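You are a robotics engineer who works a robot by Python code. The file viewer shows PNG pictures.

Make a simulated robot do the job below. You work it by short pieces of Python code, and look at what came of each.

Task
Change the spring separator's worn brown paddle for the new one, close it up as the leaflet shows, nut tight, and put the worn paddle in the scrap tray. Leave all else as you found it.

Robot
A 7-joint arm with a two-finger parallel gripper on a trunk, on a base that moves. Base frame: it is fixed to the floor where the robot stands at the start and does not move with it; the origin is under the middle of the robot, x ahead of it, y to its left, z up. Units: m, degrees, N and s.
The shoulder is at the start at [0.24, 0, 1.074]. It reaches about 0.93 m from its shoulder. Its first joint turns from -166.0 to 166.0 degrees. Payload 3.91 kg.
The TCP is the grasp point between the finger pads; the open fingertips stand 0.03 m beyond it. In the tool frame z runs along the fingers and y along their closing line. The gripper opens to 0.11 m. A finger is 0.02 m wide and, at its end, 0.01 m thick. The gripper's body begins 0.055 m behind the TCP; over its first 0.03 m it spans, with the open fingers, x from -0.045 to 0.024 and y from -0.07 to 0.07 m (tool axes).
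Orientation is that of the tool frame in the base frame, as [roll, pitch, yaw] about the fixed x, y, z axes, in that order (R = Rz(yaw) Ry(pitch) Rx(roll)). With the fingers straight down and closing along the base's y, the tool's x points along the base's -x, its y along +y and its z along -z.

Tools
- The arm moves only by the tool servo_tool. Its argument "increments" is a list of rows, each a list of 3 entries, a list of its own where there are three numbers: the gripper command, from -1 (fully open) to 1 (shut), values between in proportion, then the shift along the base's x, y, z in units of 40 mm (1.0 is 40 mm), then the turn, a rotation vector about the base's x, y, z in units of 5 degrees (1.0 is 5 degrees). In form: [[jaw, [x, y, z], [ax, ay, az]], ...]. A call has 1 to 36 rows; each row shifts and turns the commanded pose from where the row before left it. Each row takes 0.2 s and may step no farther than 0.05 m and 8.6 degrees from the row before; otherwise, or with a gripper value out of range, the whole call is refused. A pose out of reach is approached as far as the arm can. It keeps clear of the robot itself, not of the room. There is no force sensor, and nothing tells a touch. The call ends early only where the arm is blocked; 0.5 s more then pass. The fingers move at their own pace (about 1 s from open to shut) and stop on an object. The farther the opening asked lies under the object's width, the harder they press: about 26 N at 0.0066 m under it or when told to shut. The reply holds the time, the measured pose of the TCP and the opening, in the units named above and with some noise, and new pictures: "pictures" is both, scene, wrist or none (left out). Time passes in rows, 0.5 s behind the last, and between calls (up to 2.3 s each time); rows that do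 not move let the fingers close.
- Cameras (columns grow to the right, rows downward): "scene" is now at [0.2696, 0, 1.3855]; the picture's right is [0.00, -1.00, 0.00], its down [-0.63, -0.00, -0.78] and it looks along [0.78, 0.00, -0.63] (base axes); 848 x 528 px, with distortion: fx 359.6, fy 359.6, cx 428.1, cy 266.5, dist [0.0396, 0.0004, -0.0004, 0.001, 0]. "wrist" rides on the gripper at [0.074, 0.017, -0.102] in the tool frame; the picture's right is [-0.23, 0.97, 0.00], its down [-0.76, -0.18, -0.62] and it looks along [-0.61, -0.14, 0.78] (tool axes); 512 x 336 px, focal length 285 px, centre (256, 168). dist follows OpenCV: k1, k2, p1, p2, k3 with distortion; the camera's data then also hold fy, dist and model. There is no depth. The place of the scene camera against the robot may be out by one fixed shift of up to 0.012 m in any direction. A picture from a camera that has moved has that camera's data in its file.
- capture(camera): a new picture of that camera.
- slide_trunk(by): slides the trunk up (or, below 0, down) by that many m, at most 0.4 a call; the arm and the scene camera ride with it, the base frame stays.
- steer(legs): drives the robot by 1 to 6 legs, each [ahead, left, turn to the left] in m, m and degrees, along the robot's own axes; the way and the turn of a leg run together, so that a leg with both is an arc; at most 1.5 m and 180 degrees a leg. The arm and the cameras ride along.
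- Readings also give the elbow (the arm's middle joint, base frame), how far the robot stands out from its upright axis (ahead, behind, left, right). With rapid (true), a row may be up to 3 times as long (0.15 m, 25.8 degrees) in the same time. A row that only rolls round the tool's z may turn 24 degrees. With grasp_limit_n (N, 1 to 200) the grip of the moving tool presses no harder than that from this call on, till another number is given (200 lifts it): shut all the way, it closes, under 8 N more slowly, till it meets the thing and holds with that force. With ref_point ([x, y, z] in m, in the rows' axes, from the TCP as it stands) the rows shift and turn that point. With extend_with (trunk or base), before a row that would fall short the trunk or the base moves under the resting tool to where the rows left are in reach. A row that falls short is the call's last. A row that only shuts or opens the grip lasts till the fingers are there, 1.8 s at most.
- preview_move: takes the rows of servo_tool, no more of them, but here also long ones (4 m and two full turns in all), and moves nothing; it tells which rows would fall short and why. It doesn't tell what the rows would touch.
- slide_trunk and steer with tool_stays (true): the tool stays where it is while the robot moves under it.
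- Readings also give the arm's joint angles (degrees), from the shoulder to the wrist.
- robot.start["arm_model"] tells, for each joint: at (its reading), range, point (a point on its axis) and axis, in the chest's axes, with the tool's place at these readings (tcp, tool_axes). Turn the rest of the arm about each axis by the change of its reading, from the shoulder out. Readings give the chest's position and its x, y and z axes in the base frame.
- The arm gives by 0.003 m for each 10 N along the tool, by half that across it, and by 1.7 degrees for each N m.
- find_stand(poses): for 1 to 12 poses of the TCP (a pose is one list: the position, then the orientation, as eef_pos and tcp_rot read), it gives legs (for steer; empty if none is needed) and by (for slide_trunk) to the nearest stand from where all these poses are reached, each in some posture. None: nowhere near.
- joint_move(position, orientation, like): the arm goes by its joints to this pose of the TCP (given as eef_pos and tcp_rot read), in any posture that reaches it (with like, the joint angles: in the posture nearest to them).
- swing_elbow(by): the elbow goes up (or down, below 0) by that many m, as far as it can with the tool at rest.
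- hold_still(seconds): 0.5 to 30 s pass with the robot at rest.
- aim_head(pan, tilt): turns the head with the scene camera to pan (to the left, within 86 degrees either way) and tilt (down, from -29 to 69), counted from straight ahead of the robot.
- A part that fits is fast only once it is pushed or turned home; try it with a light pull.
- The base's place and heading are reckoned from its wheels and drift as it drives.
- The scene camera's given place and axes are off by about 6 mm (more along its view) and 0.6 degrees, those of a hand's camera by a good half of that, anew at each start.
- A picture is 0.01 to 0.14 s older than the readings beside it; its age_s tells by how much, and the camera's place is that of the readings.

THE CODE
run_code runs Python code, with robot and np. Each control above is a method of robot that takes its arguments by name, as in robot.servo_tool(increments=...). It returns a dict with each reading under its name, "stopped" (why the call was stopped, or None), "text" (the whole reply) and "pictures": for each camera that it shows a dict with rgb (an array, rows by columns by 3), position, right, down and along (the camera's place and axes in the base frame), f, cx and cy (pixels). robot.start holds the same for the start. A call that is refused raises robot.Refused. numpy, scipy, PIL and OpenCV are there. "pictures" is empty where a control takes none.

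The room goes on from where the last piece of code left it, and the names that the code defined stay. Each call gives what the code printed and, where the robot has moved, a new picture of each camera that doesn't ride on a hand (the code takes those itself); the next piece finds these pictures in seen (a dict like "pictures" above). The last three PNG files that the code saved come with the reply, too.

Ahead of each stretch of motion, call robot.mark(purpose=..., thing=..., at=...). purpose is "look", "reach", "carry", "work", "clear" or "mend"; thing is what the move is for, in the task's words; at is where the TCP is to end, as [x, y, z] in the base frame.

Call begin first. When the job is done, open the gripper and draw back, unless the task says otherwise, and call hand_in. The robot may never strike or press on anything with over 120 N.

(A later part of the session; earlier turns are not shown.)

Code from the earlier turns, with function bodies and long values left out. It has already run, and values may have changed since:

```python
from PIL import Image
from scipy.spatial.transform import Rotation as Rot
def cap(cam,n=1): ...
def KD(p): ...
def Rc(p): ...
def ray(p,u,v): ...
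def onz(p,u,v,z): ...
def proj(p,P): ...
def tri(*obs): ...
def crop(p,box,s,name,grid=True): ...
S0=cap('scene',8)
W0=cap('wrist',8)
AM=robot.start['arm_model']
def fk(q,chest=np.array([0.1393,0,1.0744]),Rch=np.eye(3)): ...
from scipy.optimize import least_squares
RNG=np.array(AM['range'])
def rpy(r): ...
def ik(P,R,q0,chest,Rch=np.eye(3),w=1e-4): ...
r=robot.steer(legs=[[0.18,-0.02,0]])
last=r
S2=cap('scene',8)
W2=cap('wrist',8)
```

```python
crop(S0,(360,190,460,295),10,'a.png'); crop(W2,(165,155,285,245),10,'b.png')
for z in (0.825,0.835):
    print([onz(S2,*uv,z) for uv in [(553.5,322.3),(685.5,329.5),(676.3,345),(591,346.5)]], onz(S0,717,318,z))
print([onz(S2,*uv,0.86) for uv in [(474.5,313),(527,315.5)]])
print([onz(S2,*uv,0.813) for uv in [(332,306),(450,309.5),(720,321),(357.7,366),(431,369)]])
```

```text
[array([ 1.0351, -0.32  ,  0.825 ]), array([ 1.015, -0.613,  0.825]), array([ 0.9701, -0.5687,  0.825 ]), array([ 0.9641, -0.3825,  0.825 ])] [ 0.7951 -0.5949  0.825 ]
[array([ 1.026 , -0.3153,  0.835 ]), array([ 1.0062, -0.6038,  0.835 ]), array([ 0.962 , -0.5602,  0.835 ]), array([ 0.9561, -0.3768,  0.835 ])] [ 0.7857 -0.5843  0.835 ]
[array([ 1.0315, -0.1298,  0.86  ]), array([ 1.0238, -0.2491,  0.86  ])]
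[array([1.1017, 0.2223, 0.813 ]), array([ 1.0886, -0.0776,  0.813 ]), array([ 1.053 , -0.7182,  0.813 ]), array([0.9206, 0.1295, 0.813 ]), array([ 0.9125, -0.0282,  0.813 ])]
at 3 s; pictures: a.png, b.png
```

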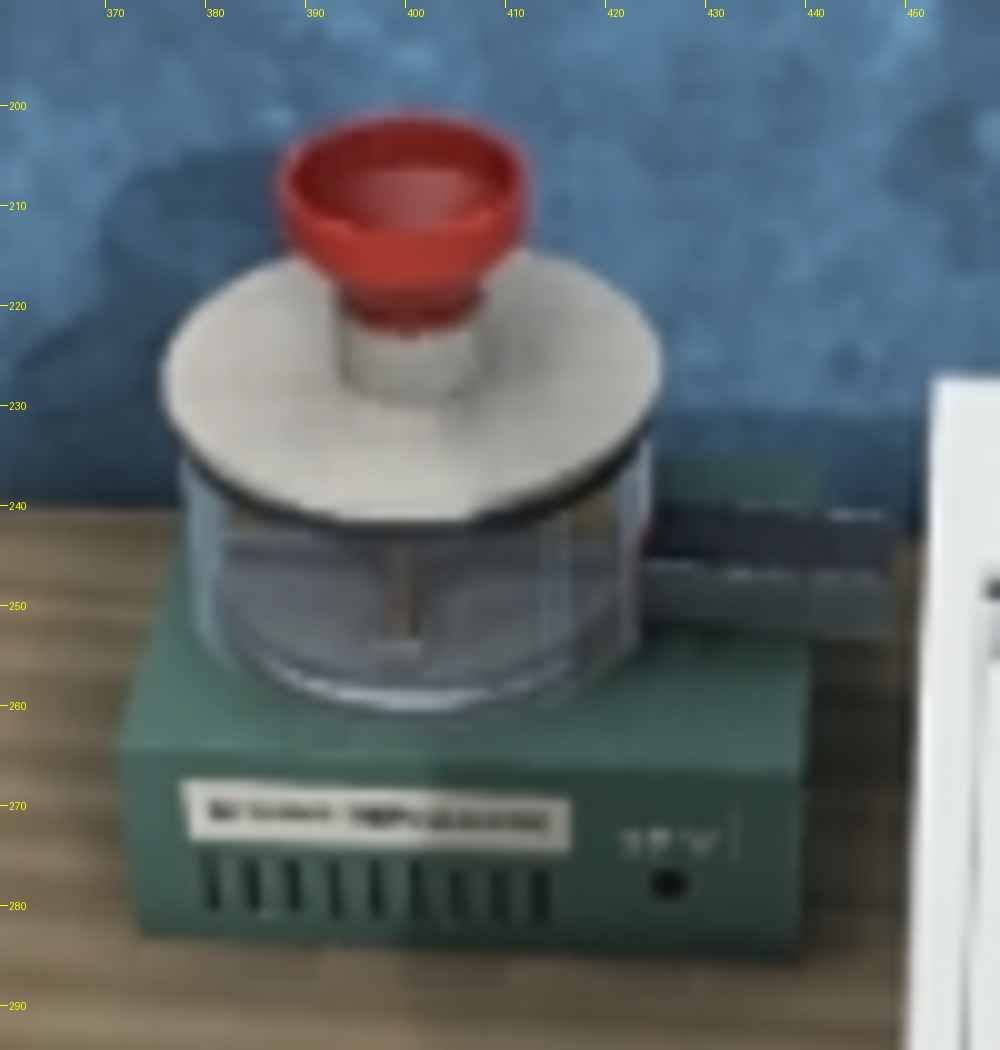

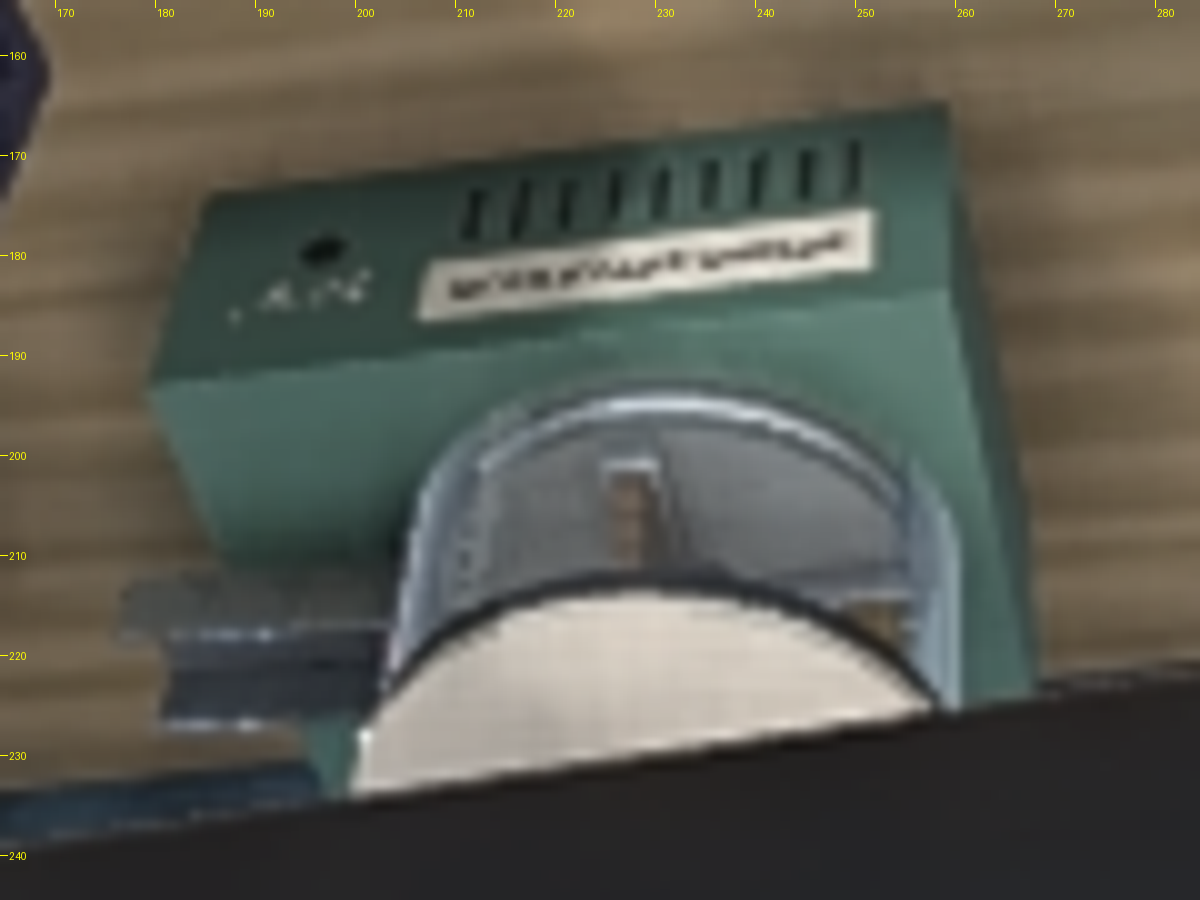

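```python
print('socket',tri((S0,426.3,277.7),(S2,416.5,362.4),(W2,196.7,179.5)),tri((S0,426.3,277.7),(S2,416.5,362.4)))
print('FL bot',tri((S0,373.5,283),(S2,357.7,366),(W2,259.3,164.7)))
print('FR bot',tri((S0,439.3,286),(S2,431.2,369.3),(W2,185.3,173.7)))
print('FL top',tri((S0,371,264.2),(S2,354.5,349.2),(W2,259.5,183.3)))
print('FR top',tri((S0,440.5,266.5),(S2,432.2,352.5),(W2,179.3,193)))
print('funnel top',tri((S0,399.7,206.7),(S2,386.2,287.5)))
print('lid ctr',tri((S0,400.7,227),(S2,387.6,306.6)))
def circ(c,r,n=90):
    t=np.linspace(0,2*np.pi,n); return np.c_[c[0]+r*np.cos(t),c[1]+r*np.sin(t),np.full(n,c[2])]
def fitcirc(obs,x0,fix={}):
    # obs: list of (p,[(u,v),...]); horizontal circle cx,cy,z,r
    free=[i for i in range(4) if i not in fix]
    def full(x):
        y=np.array(x0,float); y[free]=x
        for k,v in fix.items(): y[k]=v
        return y
    def f(x):
        y=full(x);res=[]
        for p,pts in obs:
            C=proj(p,circ(y[:3],y[3],720))
            for u,v in pts:
                d=np.linalg.norm(C-[u,v],axis=1);i=min(d.argmin(),718);t=C[i+1]-C[i];t/=np.linalg.norm(t)
                e=np.array([u,v])-C[i];res.append(t[0]*e[1]-t[1]*e[0])
        return np.array(res)
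    s=least_squares(f,np.array(x0,float)[free],diff_step=1e-5,x_scale=1e-3); return full(s.x),float(np.sqrt(np.mean(s.fun**2)))
print('lid',fitcirc([(S0,[(375.7,228),(425.7,226),(400,241.5),(385,238),(417,237.3),(384,217.3),(417,216)]),(S2,[(359.7,308),(415.7,305),(386,327.7),(370,322.7),(405,321.7),(367,294.7),(407,292)]),(W2,[(230,213.2),(210,219),(250,219.5),(200.3,229)])],[0.98,0.07,0.93,0.05]))
print('funnel',fitcirc([(S0,[(387.3,207.5),(412.2,207),(400,200.7),(400,213.2)]),(S2,[(372.3,289),(400.2,288),(387,278.4),(386,297)])],[0.98,0.07,0.97,0.024]))
```

```text
socket (array([0.906 , 0.0025, 0.8413]), [0.002773734745741395, 0.002221370119926154, 0.0014292878973136522]) (array([0.9193, 0.0035, 0.827 ]), [0.0008723799012442427, 0.0008723799012442694])
FL bot (array([0.9145, 0.1281, 0.8181]), [0.0034795014476924607, 0.0019697226408093007, 0.00226345517456226])
FR bot (array([ 0.9084, -0.0283,  0.8131]), [0.002631551197660003, 0.0027618651421963424, 0.001558946847379625])
FL top (array([0.9135, 0.128 , 0.8758]), [0.0033393196267718765, 0.00203653796935241, 0.0018951810490199675])
FR top (array([ 0.909 , -0.0296,  0.8706]), [0.0015846222888254975, 0.0019191846625650072, 0.0011817009256770681])
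funnel top (array([0.9889, 0.0634, 0.9789]), [0.0010319731150666208, 0.001031973115066586])
lid ctr (array([0.9878, 0.0639, 0.9255]), [0.0007360275531842815, 0.000736027553184294])
lid (array([0.9763, 0.061 , 0.9362, 0.058 ]), 0.9305960005823377)
funnel (array([0.9898, 0.0631, 0.9782, 0.0281]), 0.35258224046125025)
at 3 s; pictures: none, as the robot has not moved
```

```python
from scipy.spatial.transform import Slerp
R0=rpy([180,0,180])
def ori(yaw=0,pitch=0,roll=0):
    # yaw about base z (CCW +); pitch about base y before yaw (+ = fingers lean back toward the camera side)
    return Rot.from_euler('z',yaw,degrees=True).as_matrix()@Rot.from_euler('y',pitch,degrees=True).as_matrix()@Rot.from_euler('x',roll,degrees=True).as_matrix()@R0
def jw(w): return float(np.clip(1-2*w/0.11,-1,1))
class St: pass
st=St(); st.p=np.array(last['eef_pos']); st.R=rpy(last['tcp_rot']); st.j=-1.0; st.last=last
def sync(r=None):
    r=r or st.last; st.p=np.array(r['eef_pos']); st.R=rpy(r['tcp_rot']); st.last=r
def plan(wps,v=0.035,w=7.0,blend=0.04,ease=True,p0=None,Rs=None,j0=None):
    # wps: list of (pos|None, R|None, jaw|None)
    P=[st.p if p0 is None else p0];Rr=[st.R if Rs is None else Rs];J=[st.j if j0 is None else j0]
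    for wp in wps:
        wp=tuple(wp)+(None,)*(3-len(wp))
        P.append(P[-1] if wp[0] is None else np.array(wp[0],float));Rr.append(Rr[-1] if wp[1] is None else wp[1]);J.append(J[-1] if wp[2] is None else wp[2])
    P=np.array(P);n=len(P)
    ang=[np.degrees(Rot.from_matrix(Rr[i+1]@Rr[i].T).magnitude()) for i in range(n-1)]
    L=np.linalg.norm(np.diff(P,axis=0),axis=1)
    T=np.r_[0,np.cumsum([max(L[i]/v,ang[i]/w,1e-3) for i in range(n-1)])]
    sl=Slerp(T,Rot.from_matrix(np.array(Rr)))
    def lin(t): return np.array([np.interp(t,T,P[:,k]) for k in range(3)])
    def pos(t):
        for i in range(1,n-1):
            a=min(blend/max(L[i-1],1e-6),.5)*(T[i]-T[i-1]); b=min(blend/max(L[i],1e-6),.5)*(T[i+1]-T[i])
            if T[i]-a<t<T[i]+b:
                s=0.5*(t-T[i]+a)/a if t<T[i] else 0.5+0.5*(t-T[i])/b
                return (1-s)**2*lin(T[i]-a)+2*s*(1-s)*P[i]+s*s*lin(T[i]+b)
        return lin(t)
    N=max(int(np.ceil(T[-1]))+(2 if ease and T[-1]>1.5 else 0),1)
    wt=np.ones(N)
    if ease and N>=4: wt[0]=wt[-1]=0.35; wt[1]=wt[-2]=0.75
    ts=np.cumsum(wt)/wt.sum()*T[-1]
    return [(pos(min(t,T[-1])),sl(min(t,T[-1])).as_matrix(),float(np.interp(t,T,J))) for t in ts]
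def rows_of(path):
    p,R=st.p,st.R;rows=[]
    for P,Rn,j in path:
        rows.append([float(j),((P-p)/0.04).tolist(),(np.degrees(Rot.from_matrix(Rn@R.T).as_rotvec())/5).tolist()]);p,R=P,Rn
    return rows
def show(r):
    print('t',r['time'],'pos',r['eef_pos'],'rot',r['tcp_rot'],'grip',r['grip_width'],'\n q',r['joint angles'],'elbow',r['elbow'],'chest',r['chest position'],'stopped',r['stopped'])
def run(path,**kw):
    for i in range(0,len(path),36):
        seg=path[i:i+36]
        r=robot.servo_tool(increments=rows_of(seg),**kw); st.last=r
        st.p,st.R,st.j=seg[-1]
        if r['stopped']:
            print(r['text']); sync(r); break
    show(r); print(' err mm',((np.array(r['eef_pos'])-st.p)*1e3).round(1),'deg',np.degrees(Rot.from_matrix(rpy(r['tcp_rot'])@st.R.T).as_rotvec()).round(2))
    return r
def go(wps,v=0.035,w=7.0,blend=0.04,**kw): return run(plan(wps,v,w,blend),**kw)
def prev(path): print(robot.preview_move(increments=rows_of(path)[:36])['text'])
def chest(r=None):
    r=r or st.last; return np.array(r['chest position']),np.array(r['chest axes']).T
CAMP=np.array([0.074,0.017,-0.102]); CAMR=rpy(last['tcp_rot']).T@Rc(W2)
def vcam(P,R):
    Rk=R@CAMR; return dict(position=np.array(P)+R@CAMP,right=Rk[:,0],down=Rk[:,1],along=Rk[:,2],f=284.7,cx=256.,cy=168.)
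pts=[(0.8,-0.32,.83),(0.8,-0.59,.83),(1.02,-0.32,.83),(1.01,-0.6,.83),(0.985,0.063,0.98),(0.85,-0.1,.813)]
for P,R in [((0.85,-0.2,1.18),ori(-15,15)),((0.84,-0.15,1.18),ori(-25,15)),((0.85,-0.25,1.18),ori(-10,10))]:
    print(proj(vcam(P,R),pts).round(0).tolist())
    q,e,pp=ik(np.array(P),R,st.last['joint angles'],*chest());print(q.round(0),e,pp[3])
```

```text
[[189.0, 82.0], [67.0, 152.0], [253.0, 190.0], [132.0, 238.0], [555.0, 89.0], [328.0, 42.0]]
[-27. 112.  78.  89.  56. 110. 125.] 3.3228411192934596e-06 [0.7335 0.0957 1.2946]
[[175.0, 119.0], [78.0, 199.0], [254.0, 209.0], [151.0, 269.0], [520.0, 76.0], [299.0, 59.0]]
[-34. 112.  76.  95.  56. 112. 136.] 2.8970558186281514e-06 [0.7147 0.1346 1.2972]
[[209.0, 41.0], [70.0, 108.0], [265.0, 162.0], [135.0, 203.0], [597.0, 78.0], [361.0, 11.0]]
[-21. 112.  79.  88.  59. 106. 117.] 3.4821662296953248e-06 [0.7413 0.0653 1.299 ]
at 3 s; pictures: none, as the robot has not moved
```

```python
robot.mark(purpose='look',thing='new paddle behind the leaflet',at=[0.86,-0.27,1.175])
r=go([((0.86,-0.27,1.175),ori(-8,8))],v=0.042)
W3=cap('wrist',8); Image.fromarray(W3['rgb']).resize((1536,1008),Image.BICUBIC).save('c.png')
```

```text
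t 6.7 pos [0.8591, -0.2704, 1.1759] rot [179.9, -8.2, 172.2] grip 0.1098 
 q [-18.7, 114.8, 82.8, 85.7, 58.3, 102.2, 116.0] elbow [0.7402, 0.0499, 1.3129] chest [0.3198, -0.0218, 1.1571] stopped None
 err mm [-0.9 -0.4  0.9] deg [0.13 0.18 0.19]
at 7 s; pictures: scene, c.png
```

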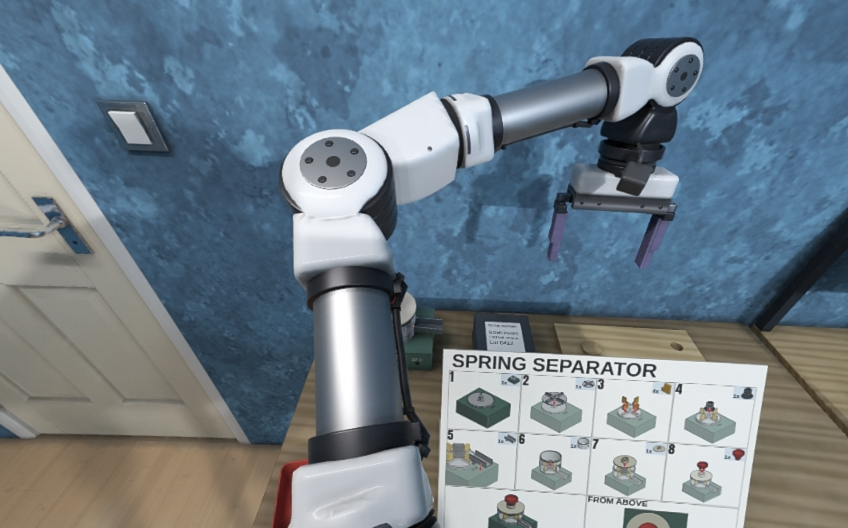

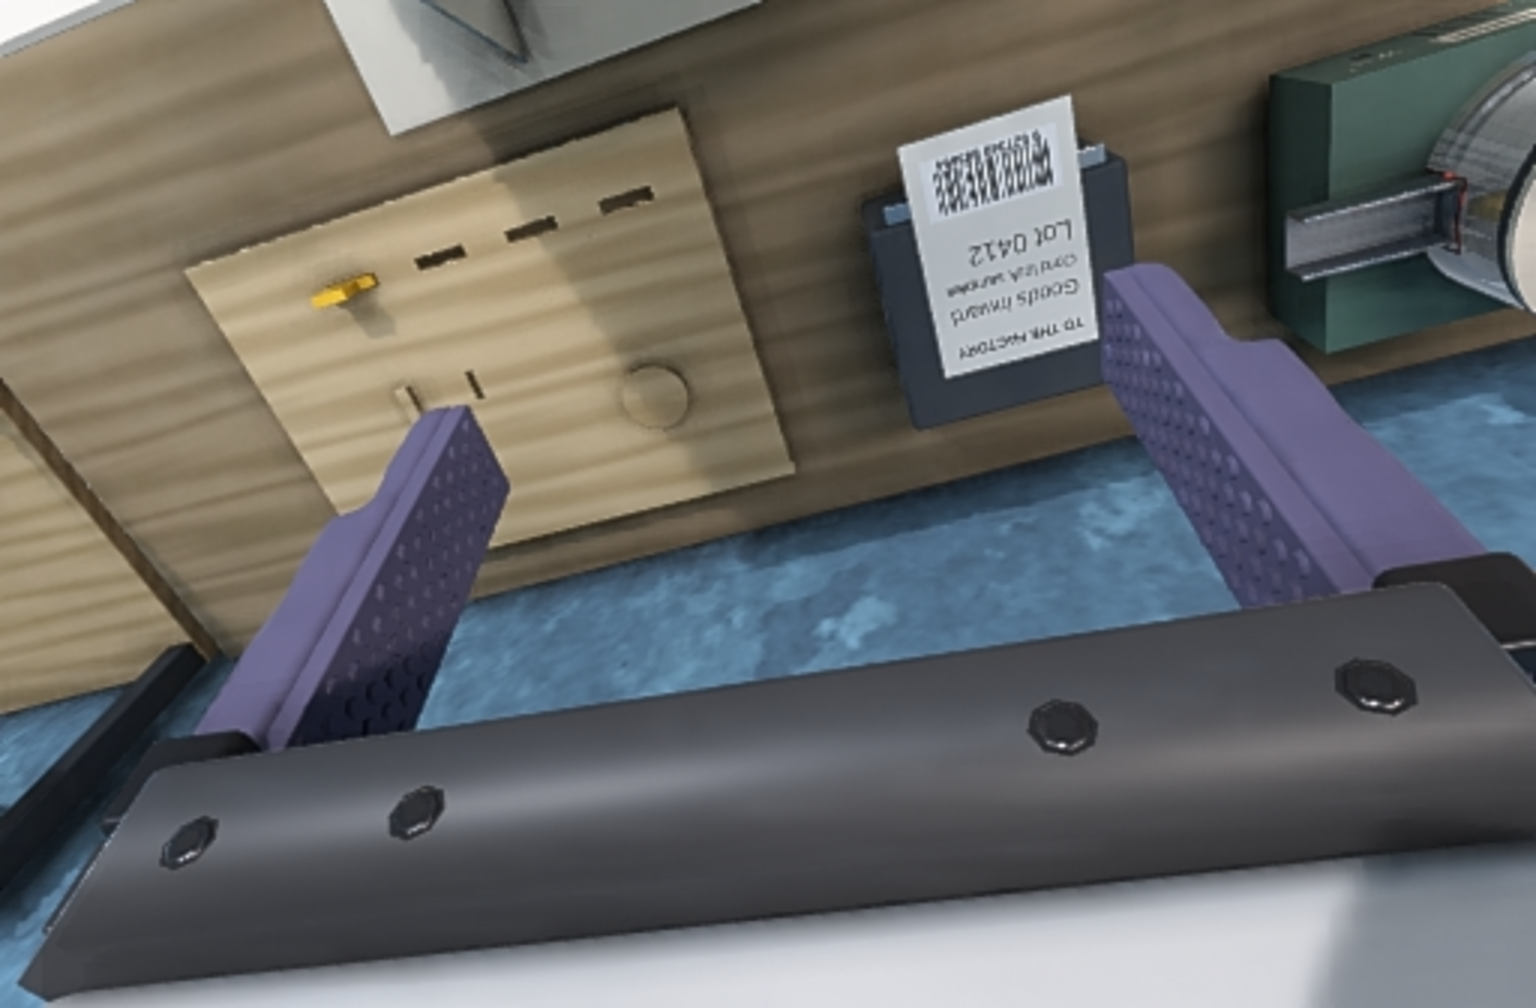

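```python
S3=cap('scene',8)
crop(W3,(55,25,275,185),6,'a.png'); crop(W3,(95,80,165,125),16,'b.png'); crop(W3,(410,0,512,125),9,'c.png')
print('far-left corner',tri((S2,553.5,322.3),(W3,264.3,157)))
print('near-right corner',tri((S0,717,318),(W3,61.5,89.5)))
print('boss',tri((S2,591,346.5),(W3,218.3,132)))
```

```text
far-left corner (array([ 1.0513, -0.3321,  0.8045]), [0.0035185952499708186, 0.0035185952499708307])
near-right corner (array([ 0.8062, -0.6095,  0.8138]), [0.0019135718385149012, 0.0019135718385150245])
boss (array([ 0.9678, -0.3891,  0.8187]), [0.0033450918554207283, 0.003345091855420572])
at 7 s; pictures: a.png, b.png, c.png
```

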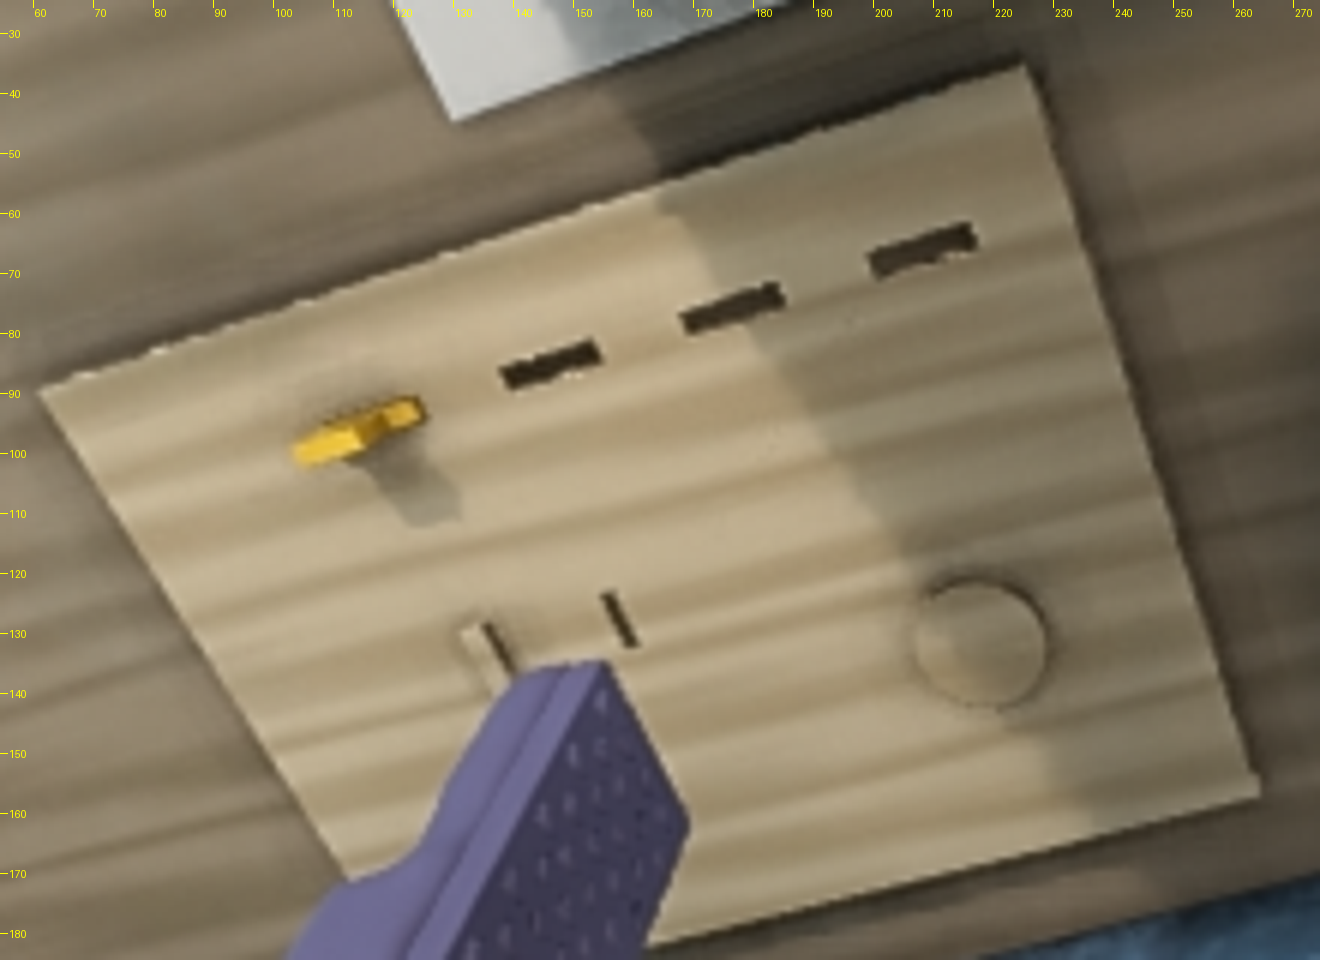

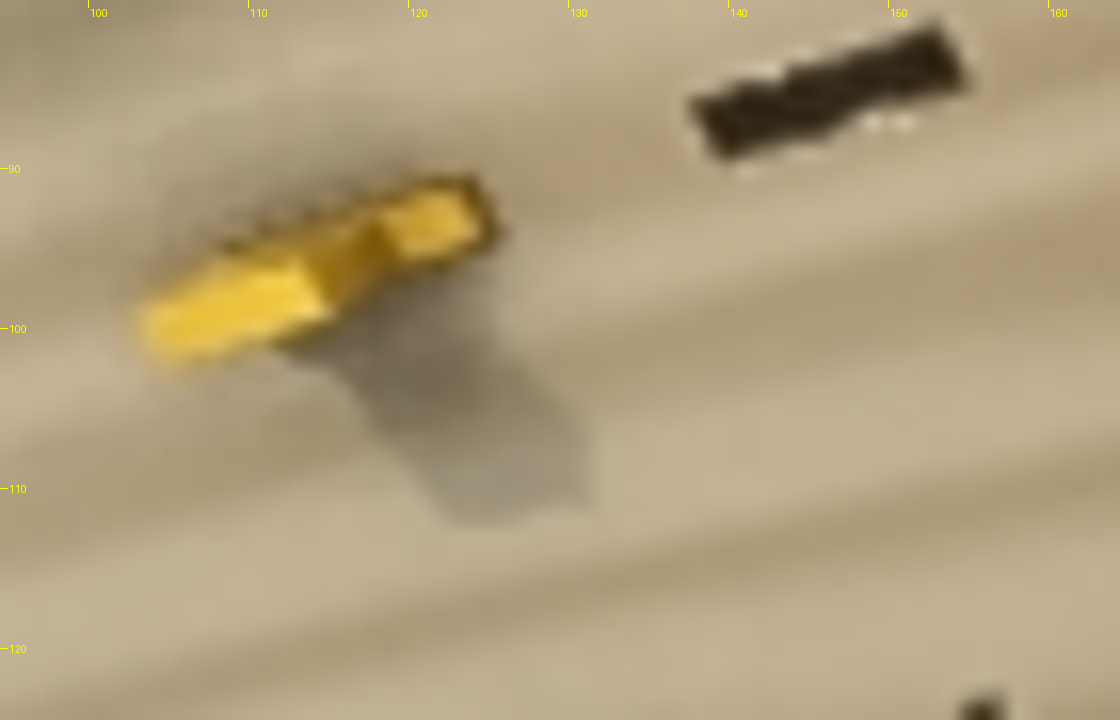

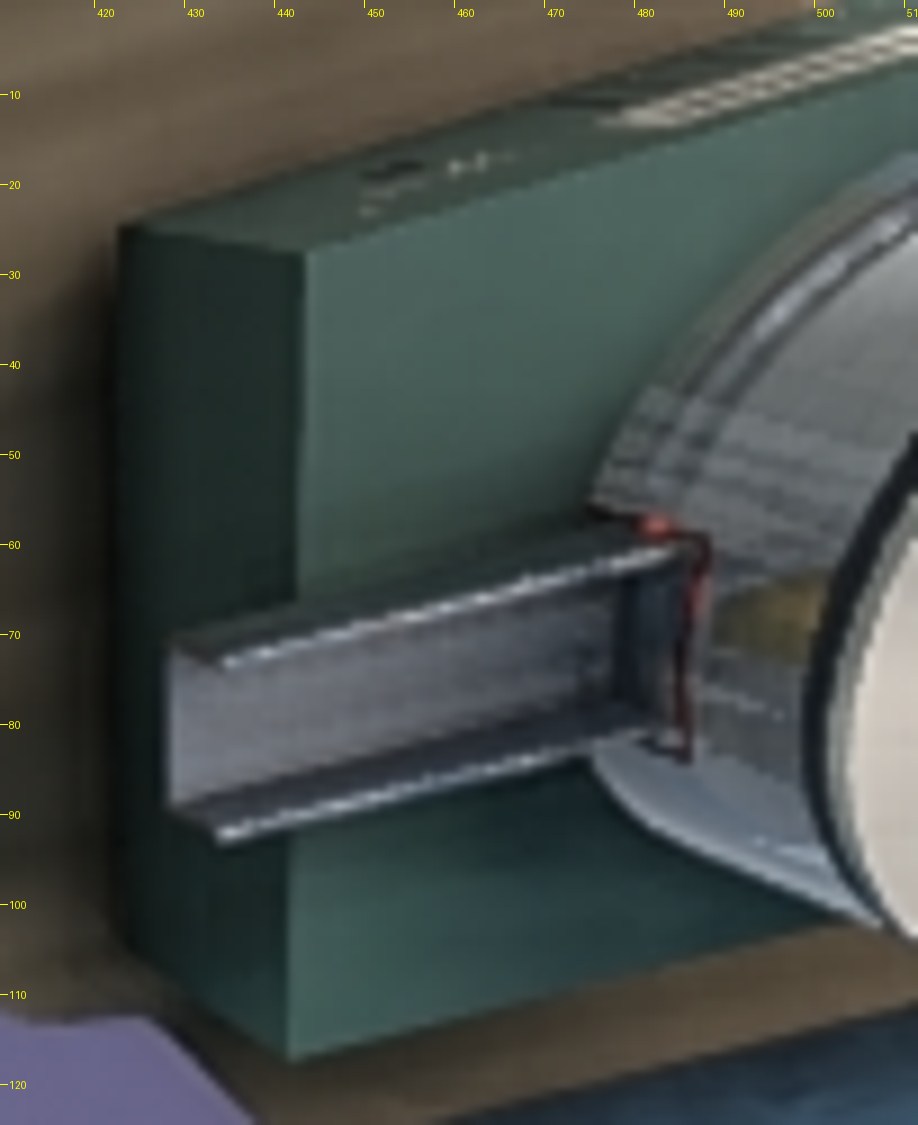

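```python
for nm,uv in dict(slot1=(208,66.3),slot2=(176.5,75.7),slot3=(146.3,85.3),pad=(116.5,95),boss=(218.3,132),c1=(61.5,89.5),c2=(225.5,35.3),c3=(264.3,157)).items(): print(nm,onz(W3,*uv,0.825))
print('stand foot',onz(W3,130,44.5,0.815))
LA=np.array([0.764,-0.041,1.068]);LB=np.array([0.741,-0.455,1.068])
def segd(a,b,c,d,n=40):
    A=a+np.linspace(0,1,n)[:,None]*(b-a);B=c+np.linspace(0,1,n)[:,None]*(d-c)
    return np.linalg.norm(A[:,None]-B[None],axis=2).min()
def clr(pp): return min(segd(pp[1],pp[3],LA,LB),segd(pp[3],pp[4],LA,LB),segd(pp[4],pp[5],LA,LB))
def track(path,q,ch,Rch=np.eye(3)):
    out=[]
    for P,R,_ in path:
        q,e,pp=ik(P,R,q,ch,Rch,w=1e-3); out.append((q,e,pp))
    return out
for bx,by in [(0.195,-0.13),(0.195,-0.18),(0.24,-0.15)]:
    ch=np.array([0.139+bx,by,1.157]);print('BASE',bx,by)
    q=np.array(st.last['joint angles']);p=st.p+[bx-0.182,by+0.02,0];R=st.R
    for nm,wps in [('funnel',[((0.985,0.063,1.1),ori(10)),((0.985,0.063,0.99),None)]),('hole',[((0.985,0.063,1.06),None),((0.968,-0.57,1.0),ori(10)),((0.968,-0.57,0.87),None)]),
       ('worn',[((0.968,-0.57,1.02),None),((0.95,0.063,1.02),ori(-2.5)),((0.95,0.063,0.92),None)]),
       ('new',[((0.95,0.063,1.02),None),((0.92,-0.53,1.02),ori(87)),((0.855,-0.535,0.87),None)])]:
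        path=plan(wps,v=0.06,w=15,p0=p,Rs=R,ease=False);o=track(path,q,ch);q=o[-1][0];p,R,_=path[-1]
        print(nm,q.round(0),'err',round(max(x[1] for x in o),4),'elbow',o[-1][2][3],'clr',round(min(clr(x[2]) for x in o),3))
```

```text
slot1 [ 0.8574 -0.3589  0.825 ]
slot2 [ 0.8528 -0.4124  0.825 ]
slot3 [ 0.849  -0.4663  0.825 ]
pad [ 0.8455 -0.5219  0.825 ]
boss [ 0.9642 -0.3902  0.825 ]
c1 [ 0.8057 -0.6031  0.825 ]
c2 [ 0.8267 -0.3153  0.825 ]
c3 [ 1.0387 -0.3311  0.825 ]
stand foot [ 0.7868 -0.4612  0.815 ]
BASE 0.195 -0.13
funnel [-61.  97.  92.  83.  83.  88. 148.] err 0.0 elbow [0.6381 0.1655 1.1999] clr 0.222
hole [ 18.  87. 100.  42.  85.  81. 109.] err 0.0001 elbow [ 0.7636 -0.2767  1.1301] clr 0.063
worn [-66.  92.  96.  92.  88.  84. 157.] err 0.0001 elbow [0.6117 0.185  1.1641] clr 0.093
new [  5.  94. 107.  82.  83.  74.   8.] err 0.0001 elbow [ 0.7899 -0.1929  1.1725] clr 0.103
BASE 0.195 -0.18
funnel [-63.  96.  92.  78.  83.  89. 155.] err 0.0 elbow [0.6282 0.1228 1.1949] clr 0.204
hole [  8.  88. 101.  57.  86.  80. 105.] err 0.0001 elbow [ 0.7853 -0.2638  1.1359] clr 0.07
worn [-68.  91.  96.  87.  89.  84. 164.] err 0.0001 elbow [0.5987 0.1421 1.1593] clr 0.097
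new [ -3.  95. 107.  91.  85.  73.   7.] err 0.0001 elbow [ 0.7949 -0.1934  1.1774] clr 0.107
BASE 0.24 -0.15
funnel [-69.  96.  91.  92.  84.  89. 147.] err 0.0 elbow [0.6399 0.1715 1.1969] clr 0.205
hole [  9.  88. 101.  63.  86.  79.  97.] err 0.0001 elbow [ 0.8282 -0.2428  1.14  ] clr 0.076
worn [-74.  91.  95. 100.  90.  84. 157.] err 0.0001 elbow [0.6117 0.1865 1.1596] clr 0.1
new [  1.  96. 108.  94.  85.  72.   0.] err 0.0001 elbow [ 0.8375 -0.1904  1.1831] clr 0.109
at 7 s; pictures: none, as the robot has not moved
```

```python
path=plan([((0.86,-0.27,1.175),ori(-8,8))],v=0.042,p0=np.array([0.6473,0.1826,1.1651]),Rs=R0)
o=track(path,np.array([-108,100.1,56,129.1,59.2,108.4,150.6]),*chest());print(o[-1][0].round(1),o[-1][2][3], st.last['joint angles'])
def ikE(P,R,q0,ch,ez):
    q0=np.clip(np.array(q0,float),RNG[:,0]+.01,RNG[:,1]-.01)
    def f(q):
        p,Rt,pp=fk(q,ch); return np.r_[p-P,0.2*Rot.from_matrix(Rt@R.T).as_rotvec(),0.05*(pp[3][2]-ez)]
    s=least_squares(f,q0,bounds=(RNG[:,0],RNG[:,1])); return s.x,np.linalg.norm(f(s.x)[:6]),fk(s.x,ch)[2]
for bx,by in [(0.195,-0.14),(0.195,-0.17)]:
  ch=np.array([0.139+bx,by,1.157]);print('BASE',bx,by)
  for ez in (1.2,1.24,1.28):
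    for nm,P,R,q in [('worn',(0.95,0.063,0.92),ori(-2.5),[-66,92,96,92,88,84,157]),('hole',(0.968,-0.57,0.87),ori(10),[18,87,100,42,85,81,109]),('new',(0.848,-0.53,0.87),ori(87),[5,94,107,82,83,74,8])]:
        q,e,pp=ikE(np.array(P),R,q,ch,ez);print(ez,nm,q.round(0),round(e,4),pp[3],round(clr(pp),3))
```

```text
[-19.2 121.2  89.6  85.7  52.   96.6 120.1] [0.7222 0.0456 1.3438] [-18.7, 114.8, 82.8, 85.7, 58.3, 102.2, 116.0]
BASE 0.195 -0.14
1.2 worn [-66.  98. 103.  91.  82.  77. 159.] 0.0 [0.6131 0.1713 1.2   ] 0.189
1.2 hole [ 25. 101. 141.  46.  43.  66. 116.] 0.0 [ 0.7509 -0.3091  1.2   ] 0.128
1.2 new [  4.  99. 112.  86.  79.  69.   7.] 0.0 [ 0.7888 -0.1959  1.2   ] 0.108
1.24 worn [-63. 105. 111.  91.  74.  70. 161.] 0.0 [0.6206 0.1586 1.24  ] 0.193
1.24 hole [ 26. 103. 147.  46.  36.  64. 118.] 0.0002 [ 0.7458 -0.3166  1.2069] 0.133
1.24 new [  8. 106. 122.  86.  69.  61.  10.] 0.0 [ 0.7778 -0.2159  1.24  ] 0.109
1.28 worn [-60. 113. 120.  91.  65.  62. 164.] 0.0 [0.6316 0.1369 1.28  ] 0.197
1.28 hole [ 26. 103. 147.  46.  36.  64. 118.] 0.0004 [ 0.7458 -0.3163  1.2073] 0.134
1.28 new [ 14. 114. 135.  86.  55.  52.  15.] 0.0 [ 0.7572 -0.2462  1.28  ] 0.11
BASE 0.195 -0.17
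1.2 worn [-67.  98. 103.  88.  81.  77. 163.] 0.0 [0.6058 0.1454 1.2   ] 0.181
1.2 hole [ 16. 100. 129.  55.  57.  67. 110.] 0.0 [ 0.7713 -0.2934  1.2   ] 0.128
1.2 new [ -1.  99. 111.  91.  81.  69.   7.] 0.0 [ 0.7923 -0.1953  1.2   ] 0.108
1.24 worn [-65. 105. 112.  88.  73.  70. 165.] 0.0 [0.6141 0.1325 1.24  ] 0.187
1.24 hole [ 22. 106. 147.  55.  37.  60. 117.] 0.0 [ 0.7544 -0.3218  1.2288] 0.153
1.24 new [  2. 106. 120.  91.  72.  61.   9.] 0.0 [ 0.7832 -0.2148  1.24  ] 0.11
1.28 worn [-61. 113. 122.  88.  63.  62. 169.] 0.0 [0.6266 0.1104 1.28  ] 0.191
1.28 hole [ 22. 106. 147.  55.  37.  60. 117.] 0.0002 [ 0.7544 -0.3217  1.2291] 0.153
1.28 new [  8. 114. 131.  91.  61.  53.  13.] 0.0 [ 0.7661 -0.2435  1.28  ] 0.111
at 7 s; pictures: none, as the robot has not moved
```

```python
robot.mark(purpose='reach',thing='red funnel of the spring separator',at=[0.985,0.063,0.995])
r=robot.steer(legs=[[0.018,-0.147,0]],tool_stays=True); print(r['text']); sync(r)
S4=cap('scene',8); W4=cap('wrist',8); Image.fromarray(W4['rgb']).resize((1024,672),Image.BICUBIC).save('c.png')
```

```text
time: 10.2
eef_pos: [0.8592, -0.2702, 1.1763]
tcp_rot: [180.0, -8.2, 172.2]
grip_width: 0.1098
joint angles: [-42.6, 112.8, 74.9, 100.9, 57.6, 104.0, 122.9]
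elbow: [0.7039, 0.0284, 1.3023]
trunk travel left (down, up): [-0.672, 0.01]
robot x, y, heading: [0.1982, -0.1689, 0.0]
stands out: [0.743, 0.34, 0.34, 0.34]
chest position: [0.3382, -0.1685, 1.1571]
chest axes: [[1.0, -0.0002, 0.0003], [0.0002, 1.0, 0.0], [-0.0003, 0.0, 1.0]]
head pan, tilt: [0.0, 38.9]
at 10 s; pictures: scene, c.png
```

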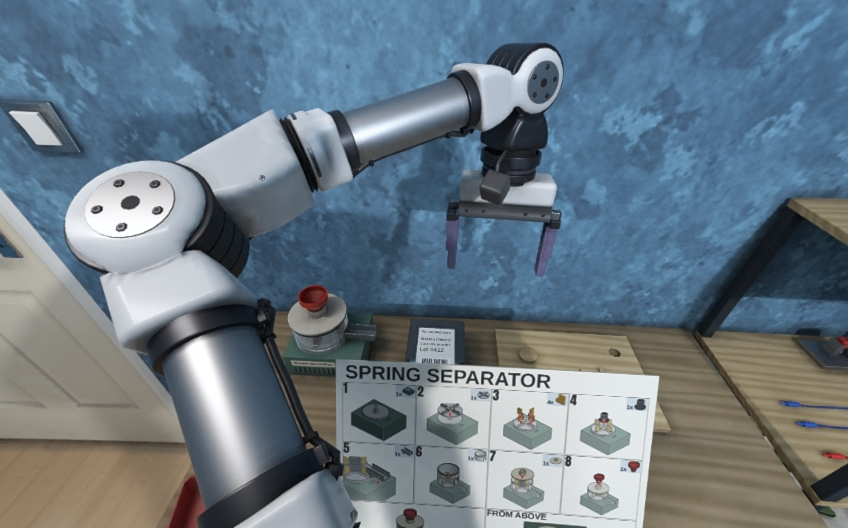

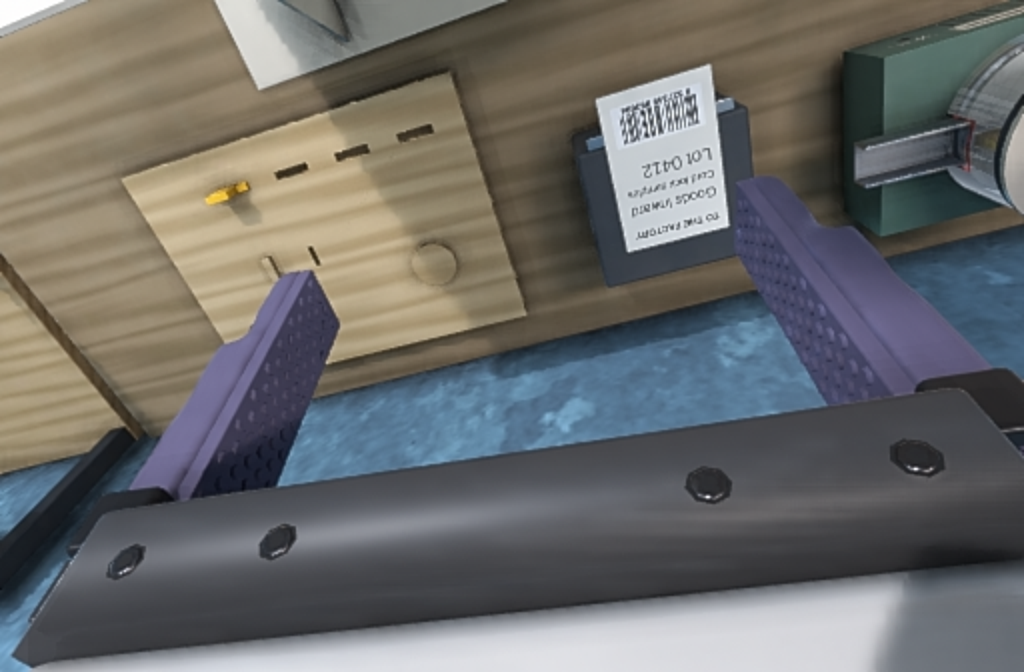

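```python
path=plan([((0.955,0.05,1.075),ori(8),jw(0.09))],v=0.04); prev(path)
r=run(path)
W5=cap('wrist',8); Image.fromarray(W5['rgb']).resize((1536,1008),Image.BICUBIC).save('c.png')
```

```text
every row is in reach
t 13.1 pos [0.9553, 0.0524, 1.0759] rot [179.8, -0.2, -172.0] grip 0.0898 
 q [-66.7, 100.5, 82.8, 85.6, 80.1, 98.1, 151.8] elbow [0.6102, 0.1415, 1.2266] chest [0.3376, -0.168, 1.1554] stopped None
 err mm [0.3 2.4 0.9] deg [ 0.17  0.23 -0.  ]
at 13 s; pictures: scene, c.png
```

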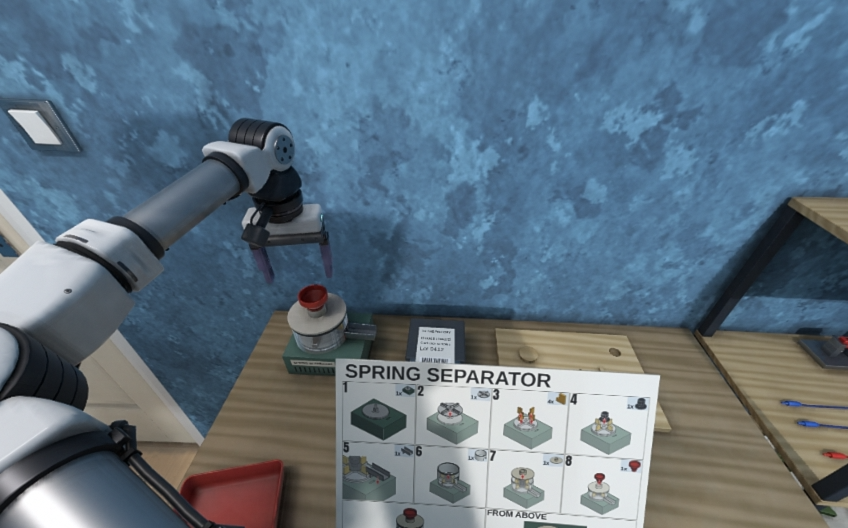

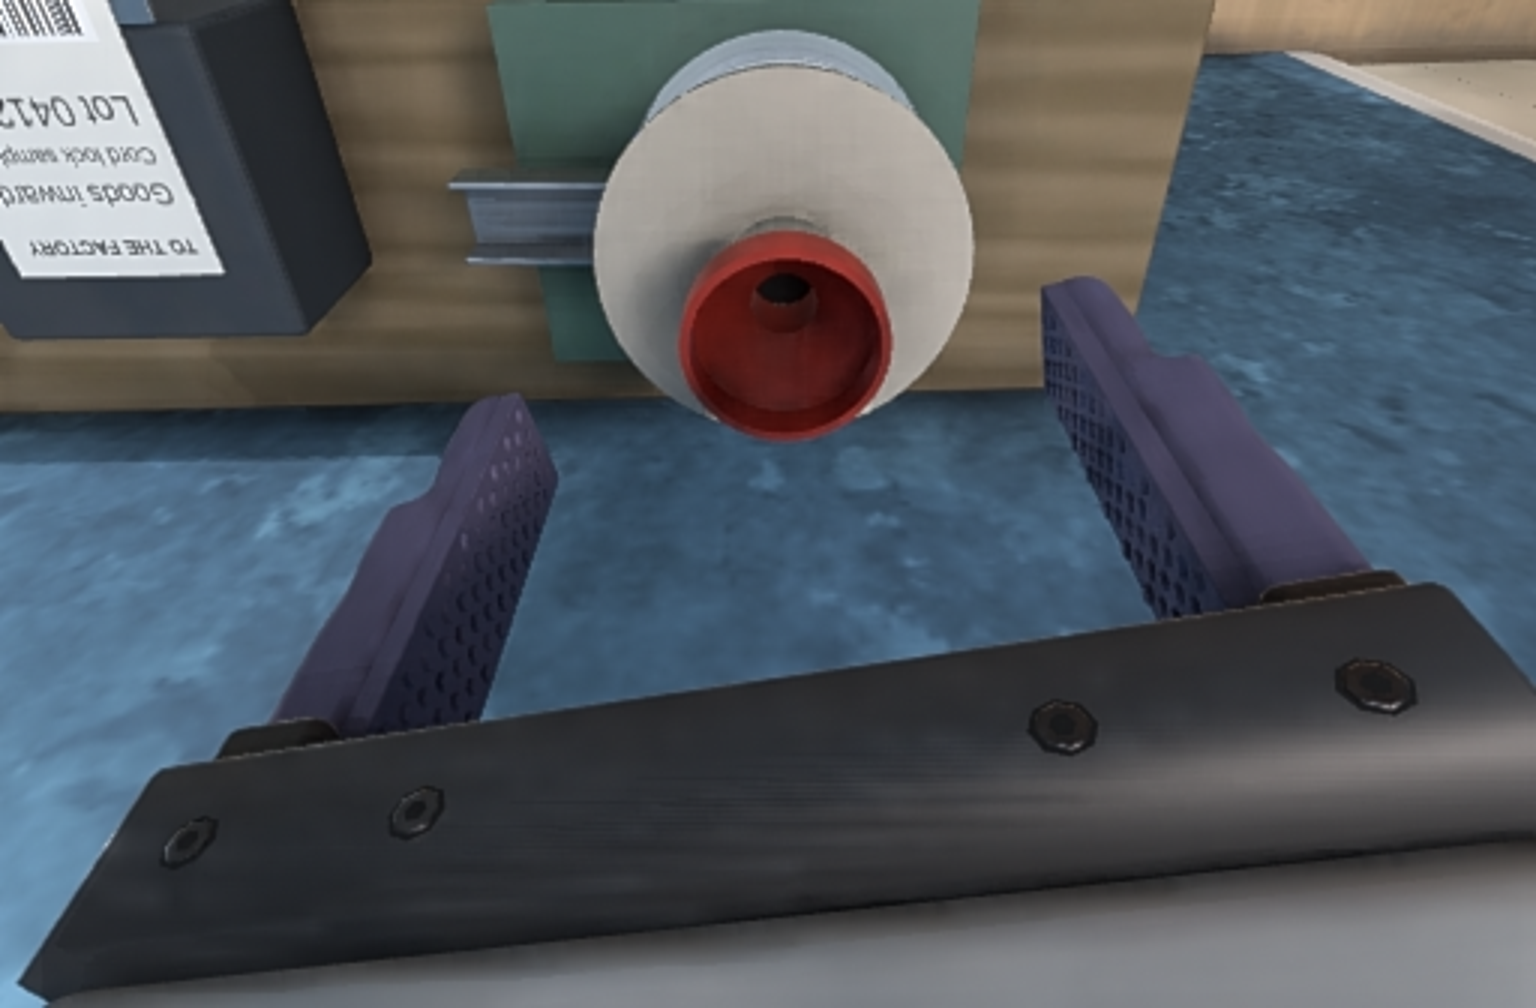

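```python
from scipy.ndimage import map_coordinates
from PIL import ImageDraw
def wcap(n=6):
    rs=[robot.capture(camera='wrist') for _ in range(n)]
    ps=[r['pictures']['wrist'] for r in rs]
    p=dict(ps[-1]); p['rgb']=np.mean([q['rgb'].astype(float) for q in ps],axis=0).round().astype(np.uint8)
    p['position']=np.mean([q['position'] for q in ps],axis=0)
    Rm=Rot.from_matrix([Rc(q) for q in ps]).mean().as_matrix(); p['right'],p['down'],p['along']=Rm.T
    return p
print(robot.capture(camera='wrist')['text'])
print(CAMR, [ (rpy(st.last['tcp_rot']).T@(W5['position']-st.last['eef_pos']))], rpy(st.last['tcp_rot']).T@Rc(W5))
tc=dict(position=CAMP,right=CAMR[:,0],down=CAMR[:,1],along=CAMR[:,2],f=284.7,cx=256.,cy=168.)
for w in (0.11,0.09):
    print(w,proj(tc,[(sx*0.01,sy*w/2,0.03) for sy in(-1,1) for sx in (1,-1)]).round(1).tolist())
def overlay(p,box,s,name,curves=(),pts=()):
    crop(p,box,s,name); im=Image.open(name); d=ImageDraw.Draw(im)
    f=lambda uv:((uv[0]-box[0]+.5)*s,(uv[1]-box[1]+.5)*s)
    for C in curves:
        uv=proj(p,C); d.line([f(x) for x in uv],fill=(0,255,0),width=1)
    for uv in pts:
        x,y=f(uv); d.ellipse([x-2,y-2,x+2,y+2],outline=(0,255,255))
    im.save(name)
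crop(W5,(135,120,205,190),14,'a.png');crop(W5,(330,80,400,150),14,'b.png')
```

```text
taken
[[-0.2276 -0.7613 -0.6071]
 [ 0.9737 -0.1781 -0.1418]
 [-0.0001 -0.6234  0.7818]] [array([ 0.0729,  0.0159, -0.1015])] [[-0.2282 -0.7604 -0.608 ]
 [ 0.9736 -0.179  -0.1415]
 [-0.0012 -0.6243  0.7812]]
0.11 [[152.1, 129.2], [167.7, 158.4], [363.4, 84.0], [363.3, 120.0]]
0.09 [[169.5, 125.5], [183.9, 155.2], [342.2, 88.5], [343.9, 123.8]]
at 13 s; pictures: a.png, b.png
```

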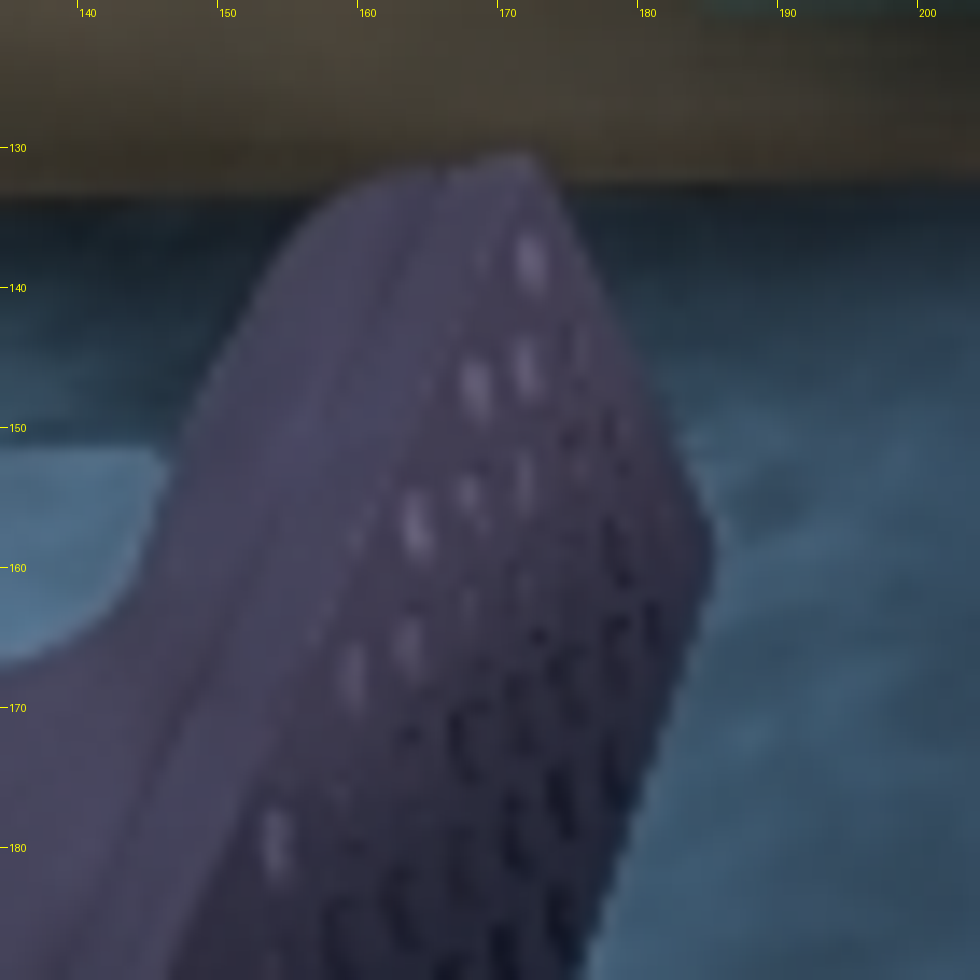

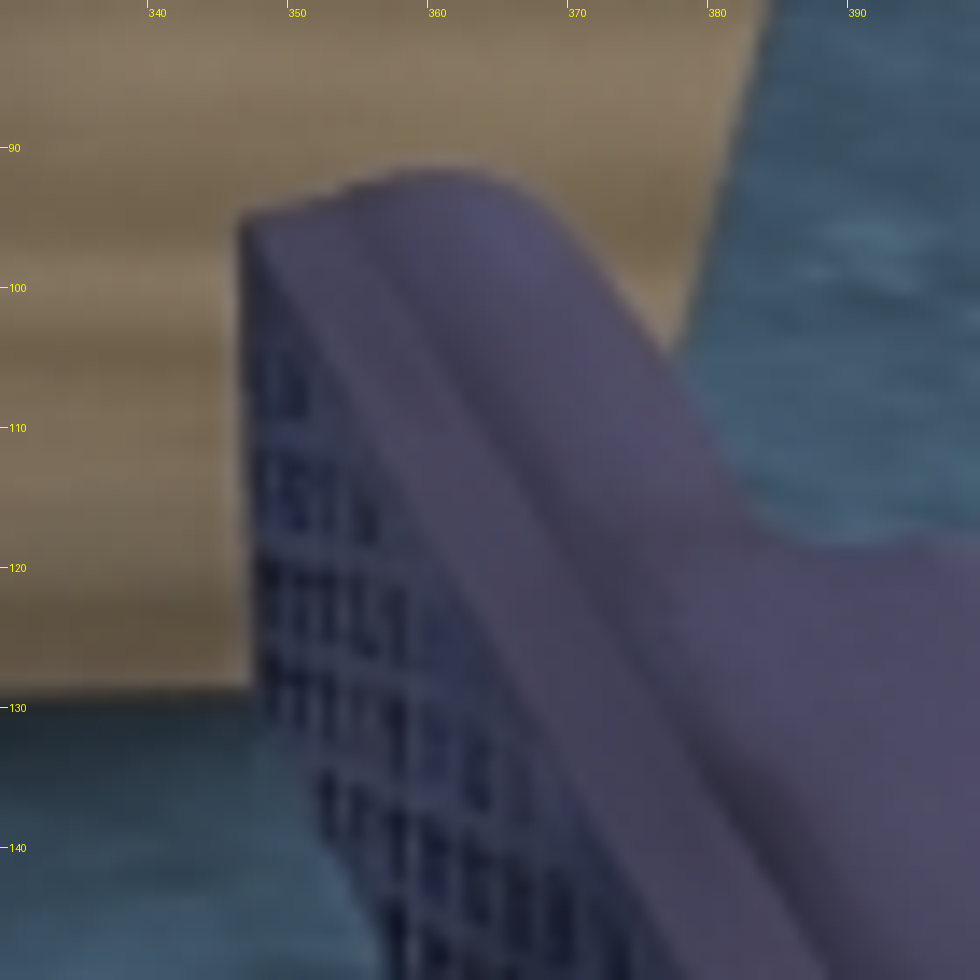

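```python
rs=[robot.capture(camera='wrist') for _ in range(8)]
print(np.array([r['pictures']['wrist']['position'] for r in rs]))
print(np.array([r['pictures']['wrist']['along'] for r in rs]))
print(rs[0].keys())
print([ (rpy(last['tcp_rot']).T@(W2['position']-last['eef_pos']))])
print(W5['position'],W4['position'],W3['position'])
```

```text
[[0.8813 0.0577 1.1777]
 [0.8813 0.0577 1.1777]
 [0.8813 0.0577 1.1777]
 [0.8813 0.0577 1.1777]
 [0.8813 0.0577 1.1777]
 [0.8813 0.0577 1.1777]
 [0.8813 0.0577 1.1777]
 [0.8813 0.0577 1.1777]]
[[ 0.6187 -0.0532 -0.7838]
 [ 0.6187 -0.0532 -0.7838]
 [ 0.6187 -0.0532 -0.7838]
 [ 0.6187 -0.0532 -0.7838]
 [ 0.6187 -0.0532 -0.7838]
 [ 0.6187 -0.0532 -0.7838]
 [ 0.6187 -0.0532 -0.7838]
 [ 0.6187 -0.0532 -0.7838]]
dict_keys(['stopped', 'text', 'taken', 'pictures'])
[array([ 0.0732,  0.0164, -0.1026])]
[0.8813 0.0577 1.1777] [ 0.8044 -0.2434  1.2864] [ 0.8044 -0.2438  1.2862]
at 13 s; pictures: none, as the robot has not moved
```

```python
CAMP=np.array([0.0736,0.0172,-0.102])
az=np.arctan2(0.0172,0.0736);el=np.radians(38.58)
_al=np.array([-np.sin(el)*np.cos(az),-np.sin(el)*np.sin(az),np.cos(el)]);_ri=np.array([-np.sin(az),np.cos(az),0]);CAMR=np.stack([_ri,np.cross(_al,_ri),_al],1)
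def toolpose(p):
    R=Rc(p)@CAMR.T; u,_,vt=np.linalg.svd(R);R=u@vt; return p['position']-R@CAMP,R
CAL=np.zeros(6)
def camat(P,R,c=None,rgb=None):
    c=CAL if c is None else c
    Rk=R@Rot.from_rotvec(np.radians(c[3:6])).as_matrix()@CAMR
    return dict(position=np.array(P)+R@(CAMP+c[:3]*1e-3),right=Rk[:,0],down=Rk[:,1],along=Rk[:,2],f=284.7,cx=255.5,cy=167.5,rgb=rgb)
def cal(p,c=None): return camat(*toolpose(p),c,p['rgb'])
def wcap(n=6):
    return cap('wrist',n)
def rdeg(R): return np.degrees(Rot.from_matrix(R@R0.T).as_rotvec())
for p in (W0,W2,W3,W4,W5): print(toolpose(p)[0],rdeg(toolpose(p)[1]))
crop(W0,(135,120,205,190),7,'a.png');crop(W0,(345,75,415,145),7,'b.png');crop(W5,(140,0,340,155),6,'c.png')
im=Image.new('RGB',(980,490));im.paste(Image.open('a.png'),(0,0));im.paste(Image.open('b.png'),(490,0));im.save('a.png');
crop(W4,(400,0,512,125),9,'b.png')
```

```text
[0.4671 0.2062 1.0809] [-0.1005  0.0202  0.118 ]
[0.6477 0.1818 1.1657] [ 0.0102  0.1106 -0.0043]
[ 0.8601 -0.2685  1.1748] [ 0.665   8.0519 -7.7148]
[ 0.8603 -0.2682  1.1751] [ 0.591   7.9923 -7.661 ]
[0.9563 0.0513 1.0754] [0.2466 0.1543 7.962 ]
at 13 s; pictures: c.png, a.png, b.png
```

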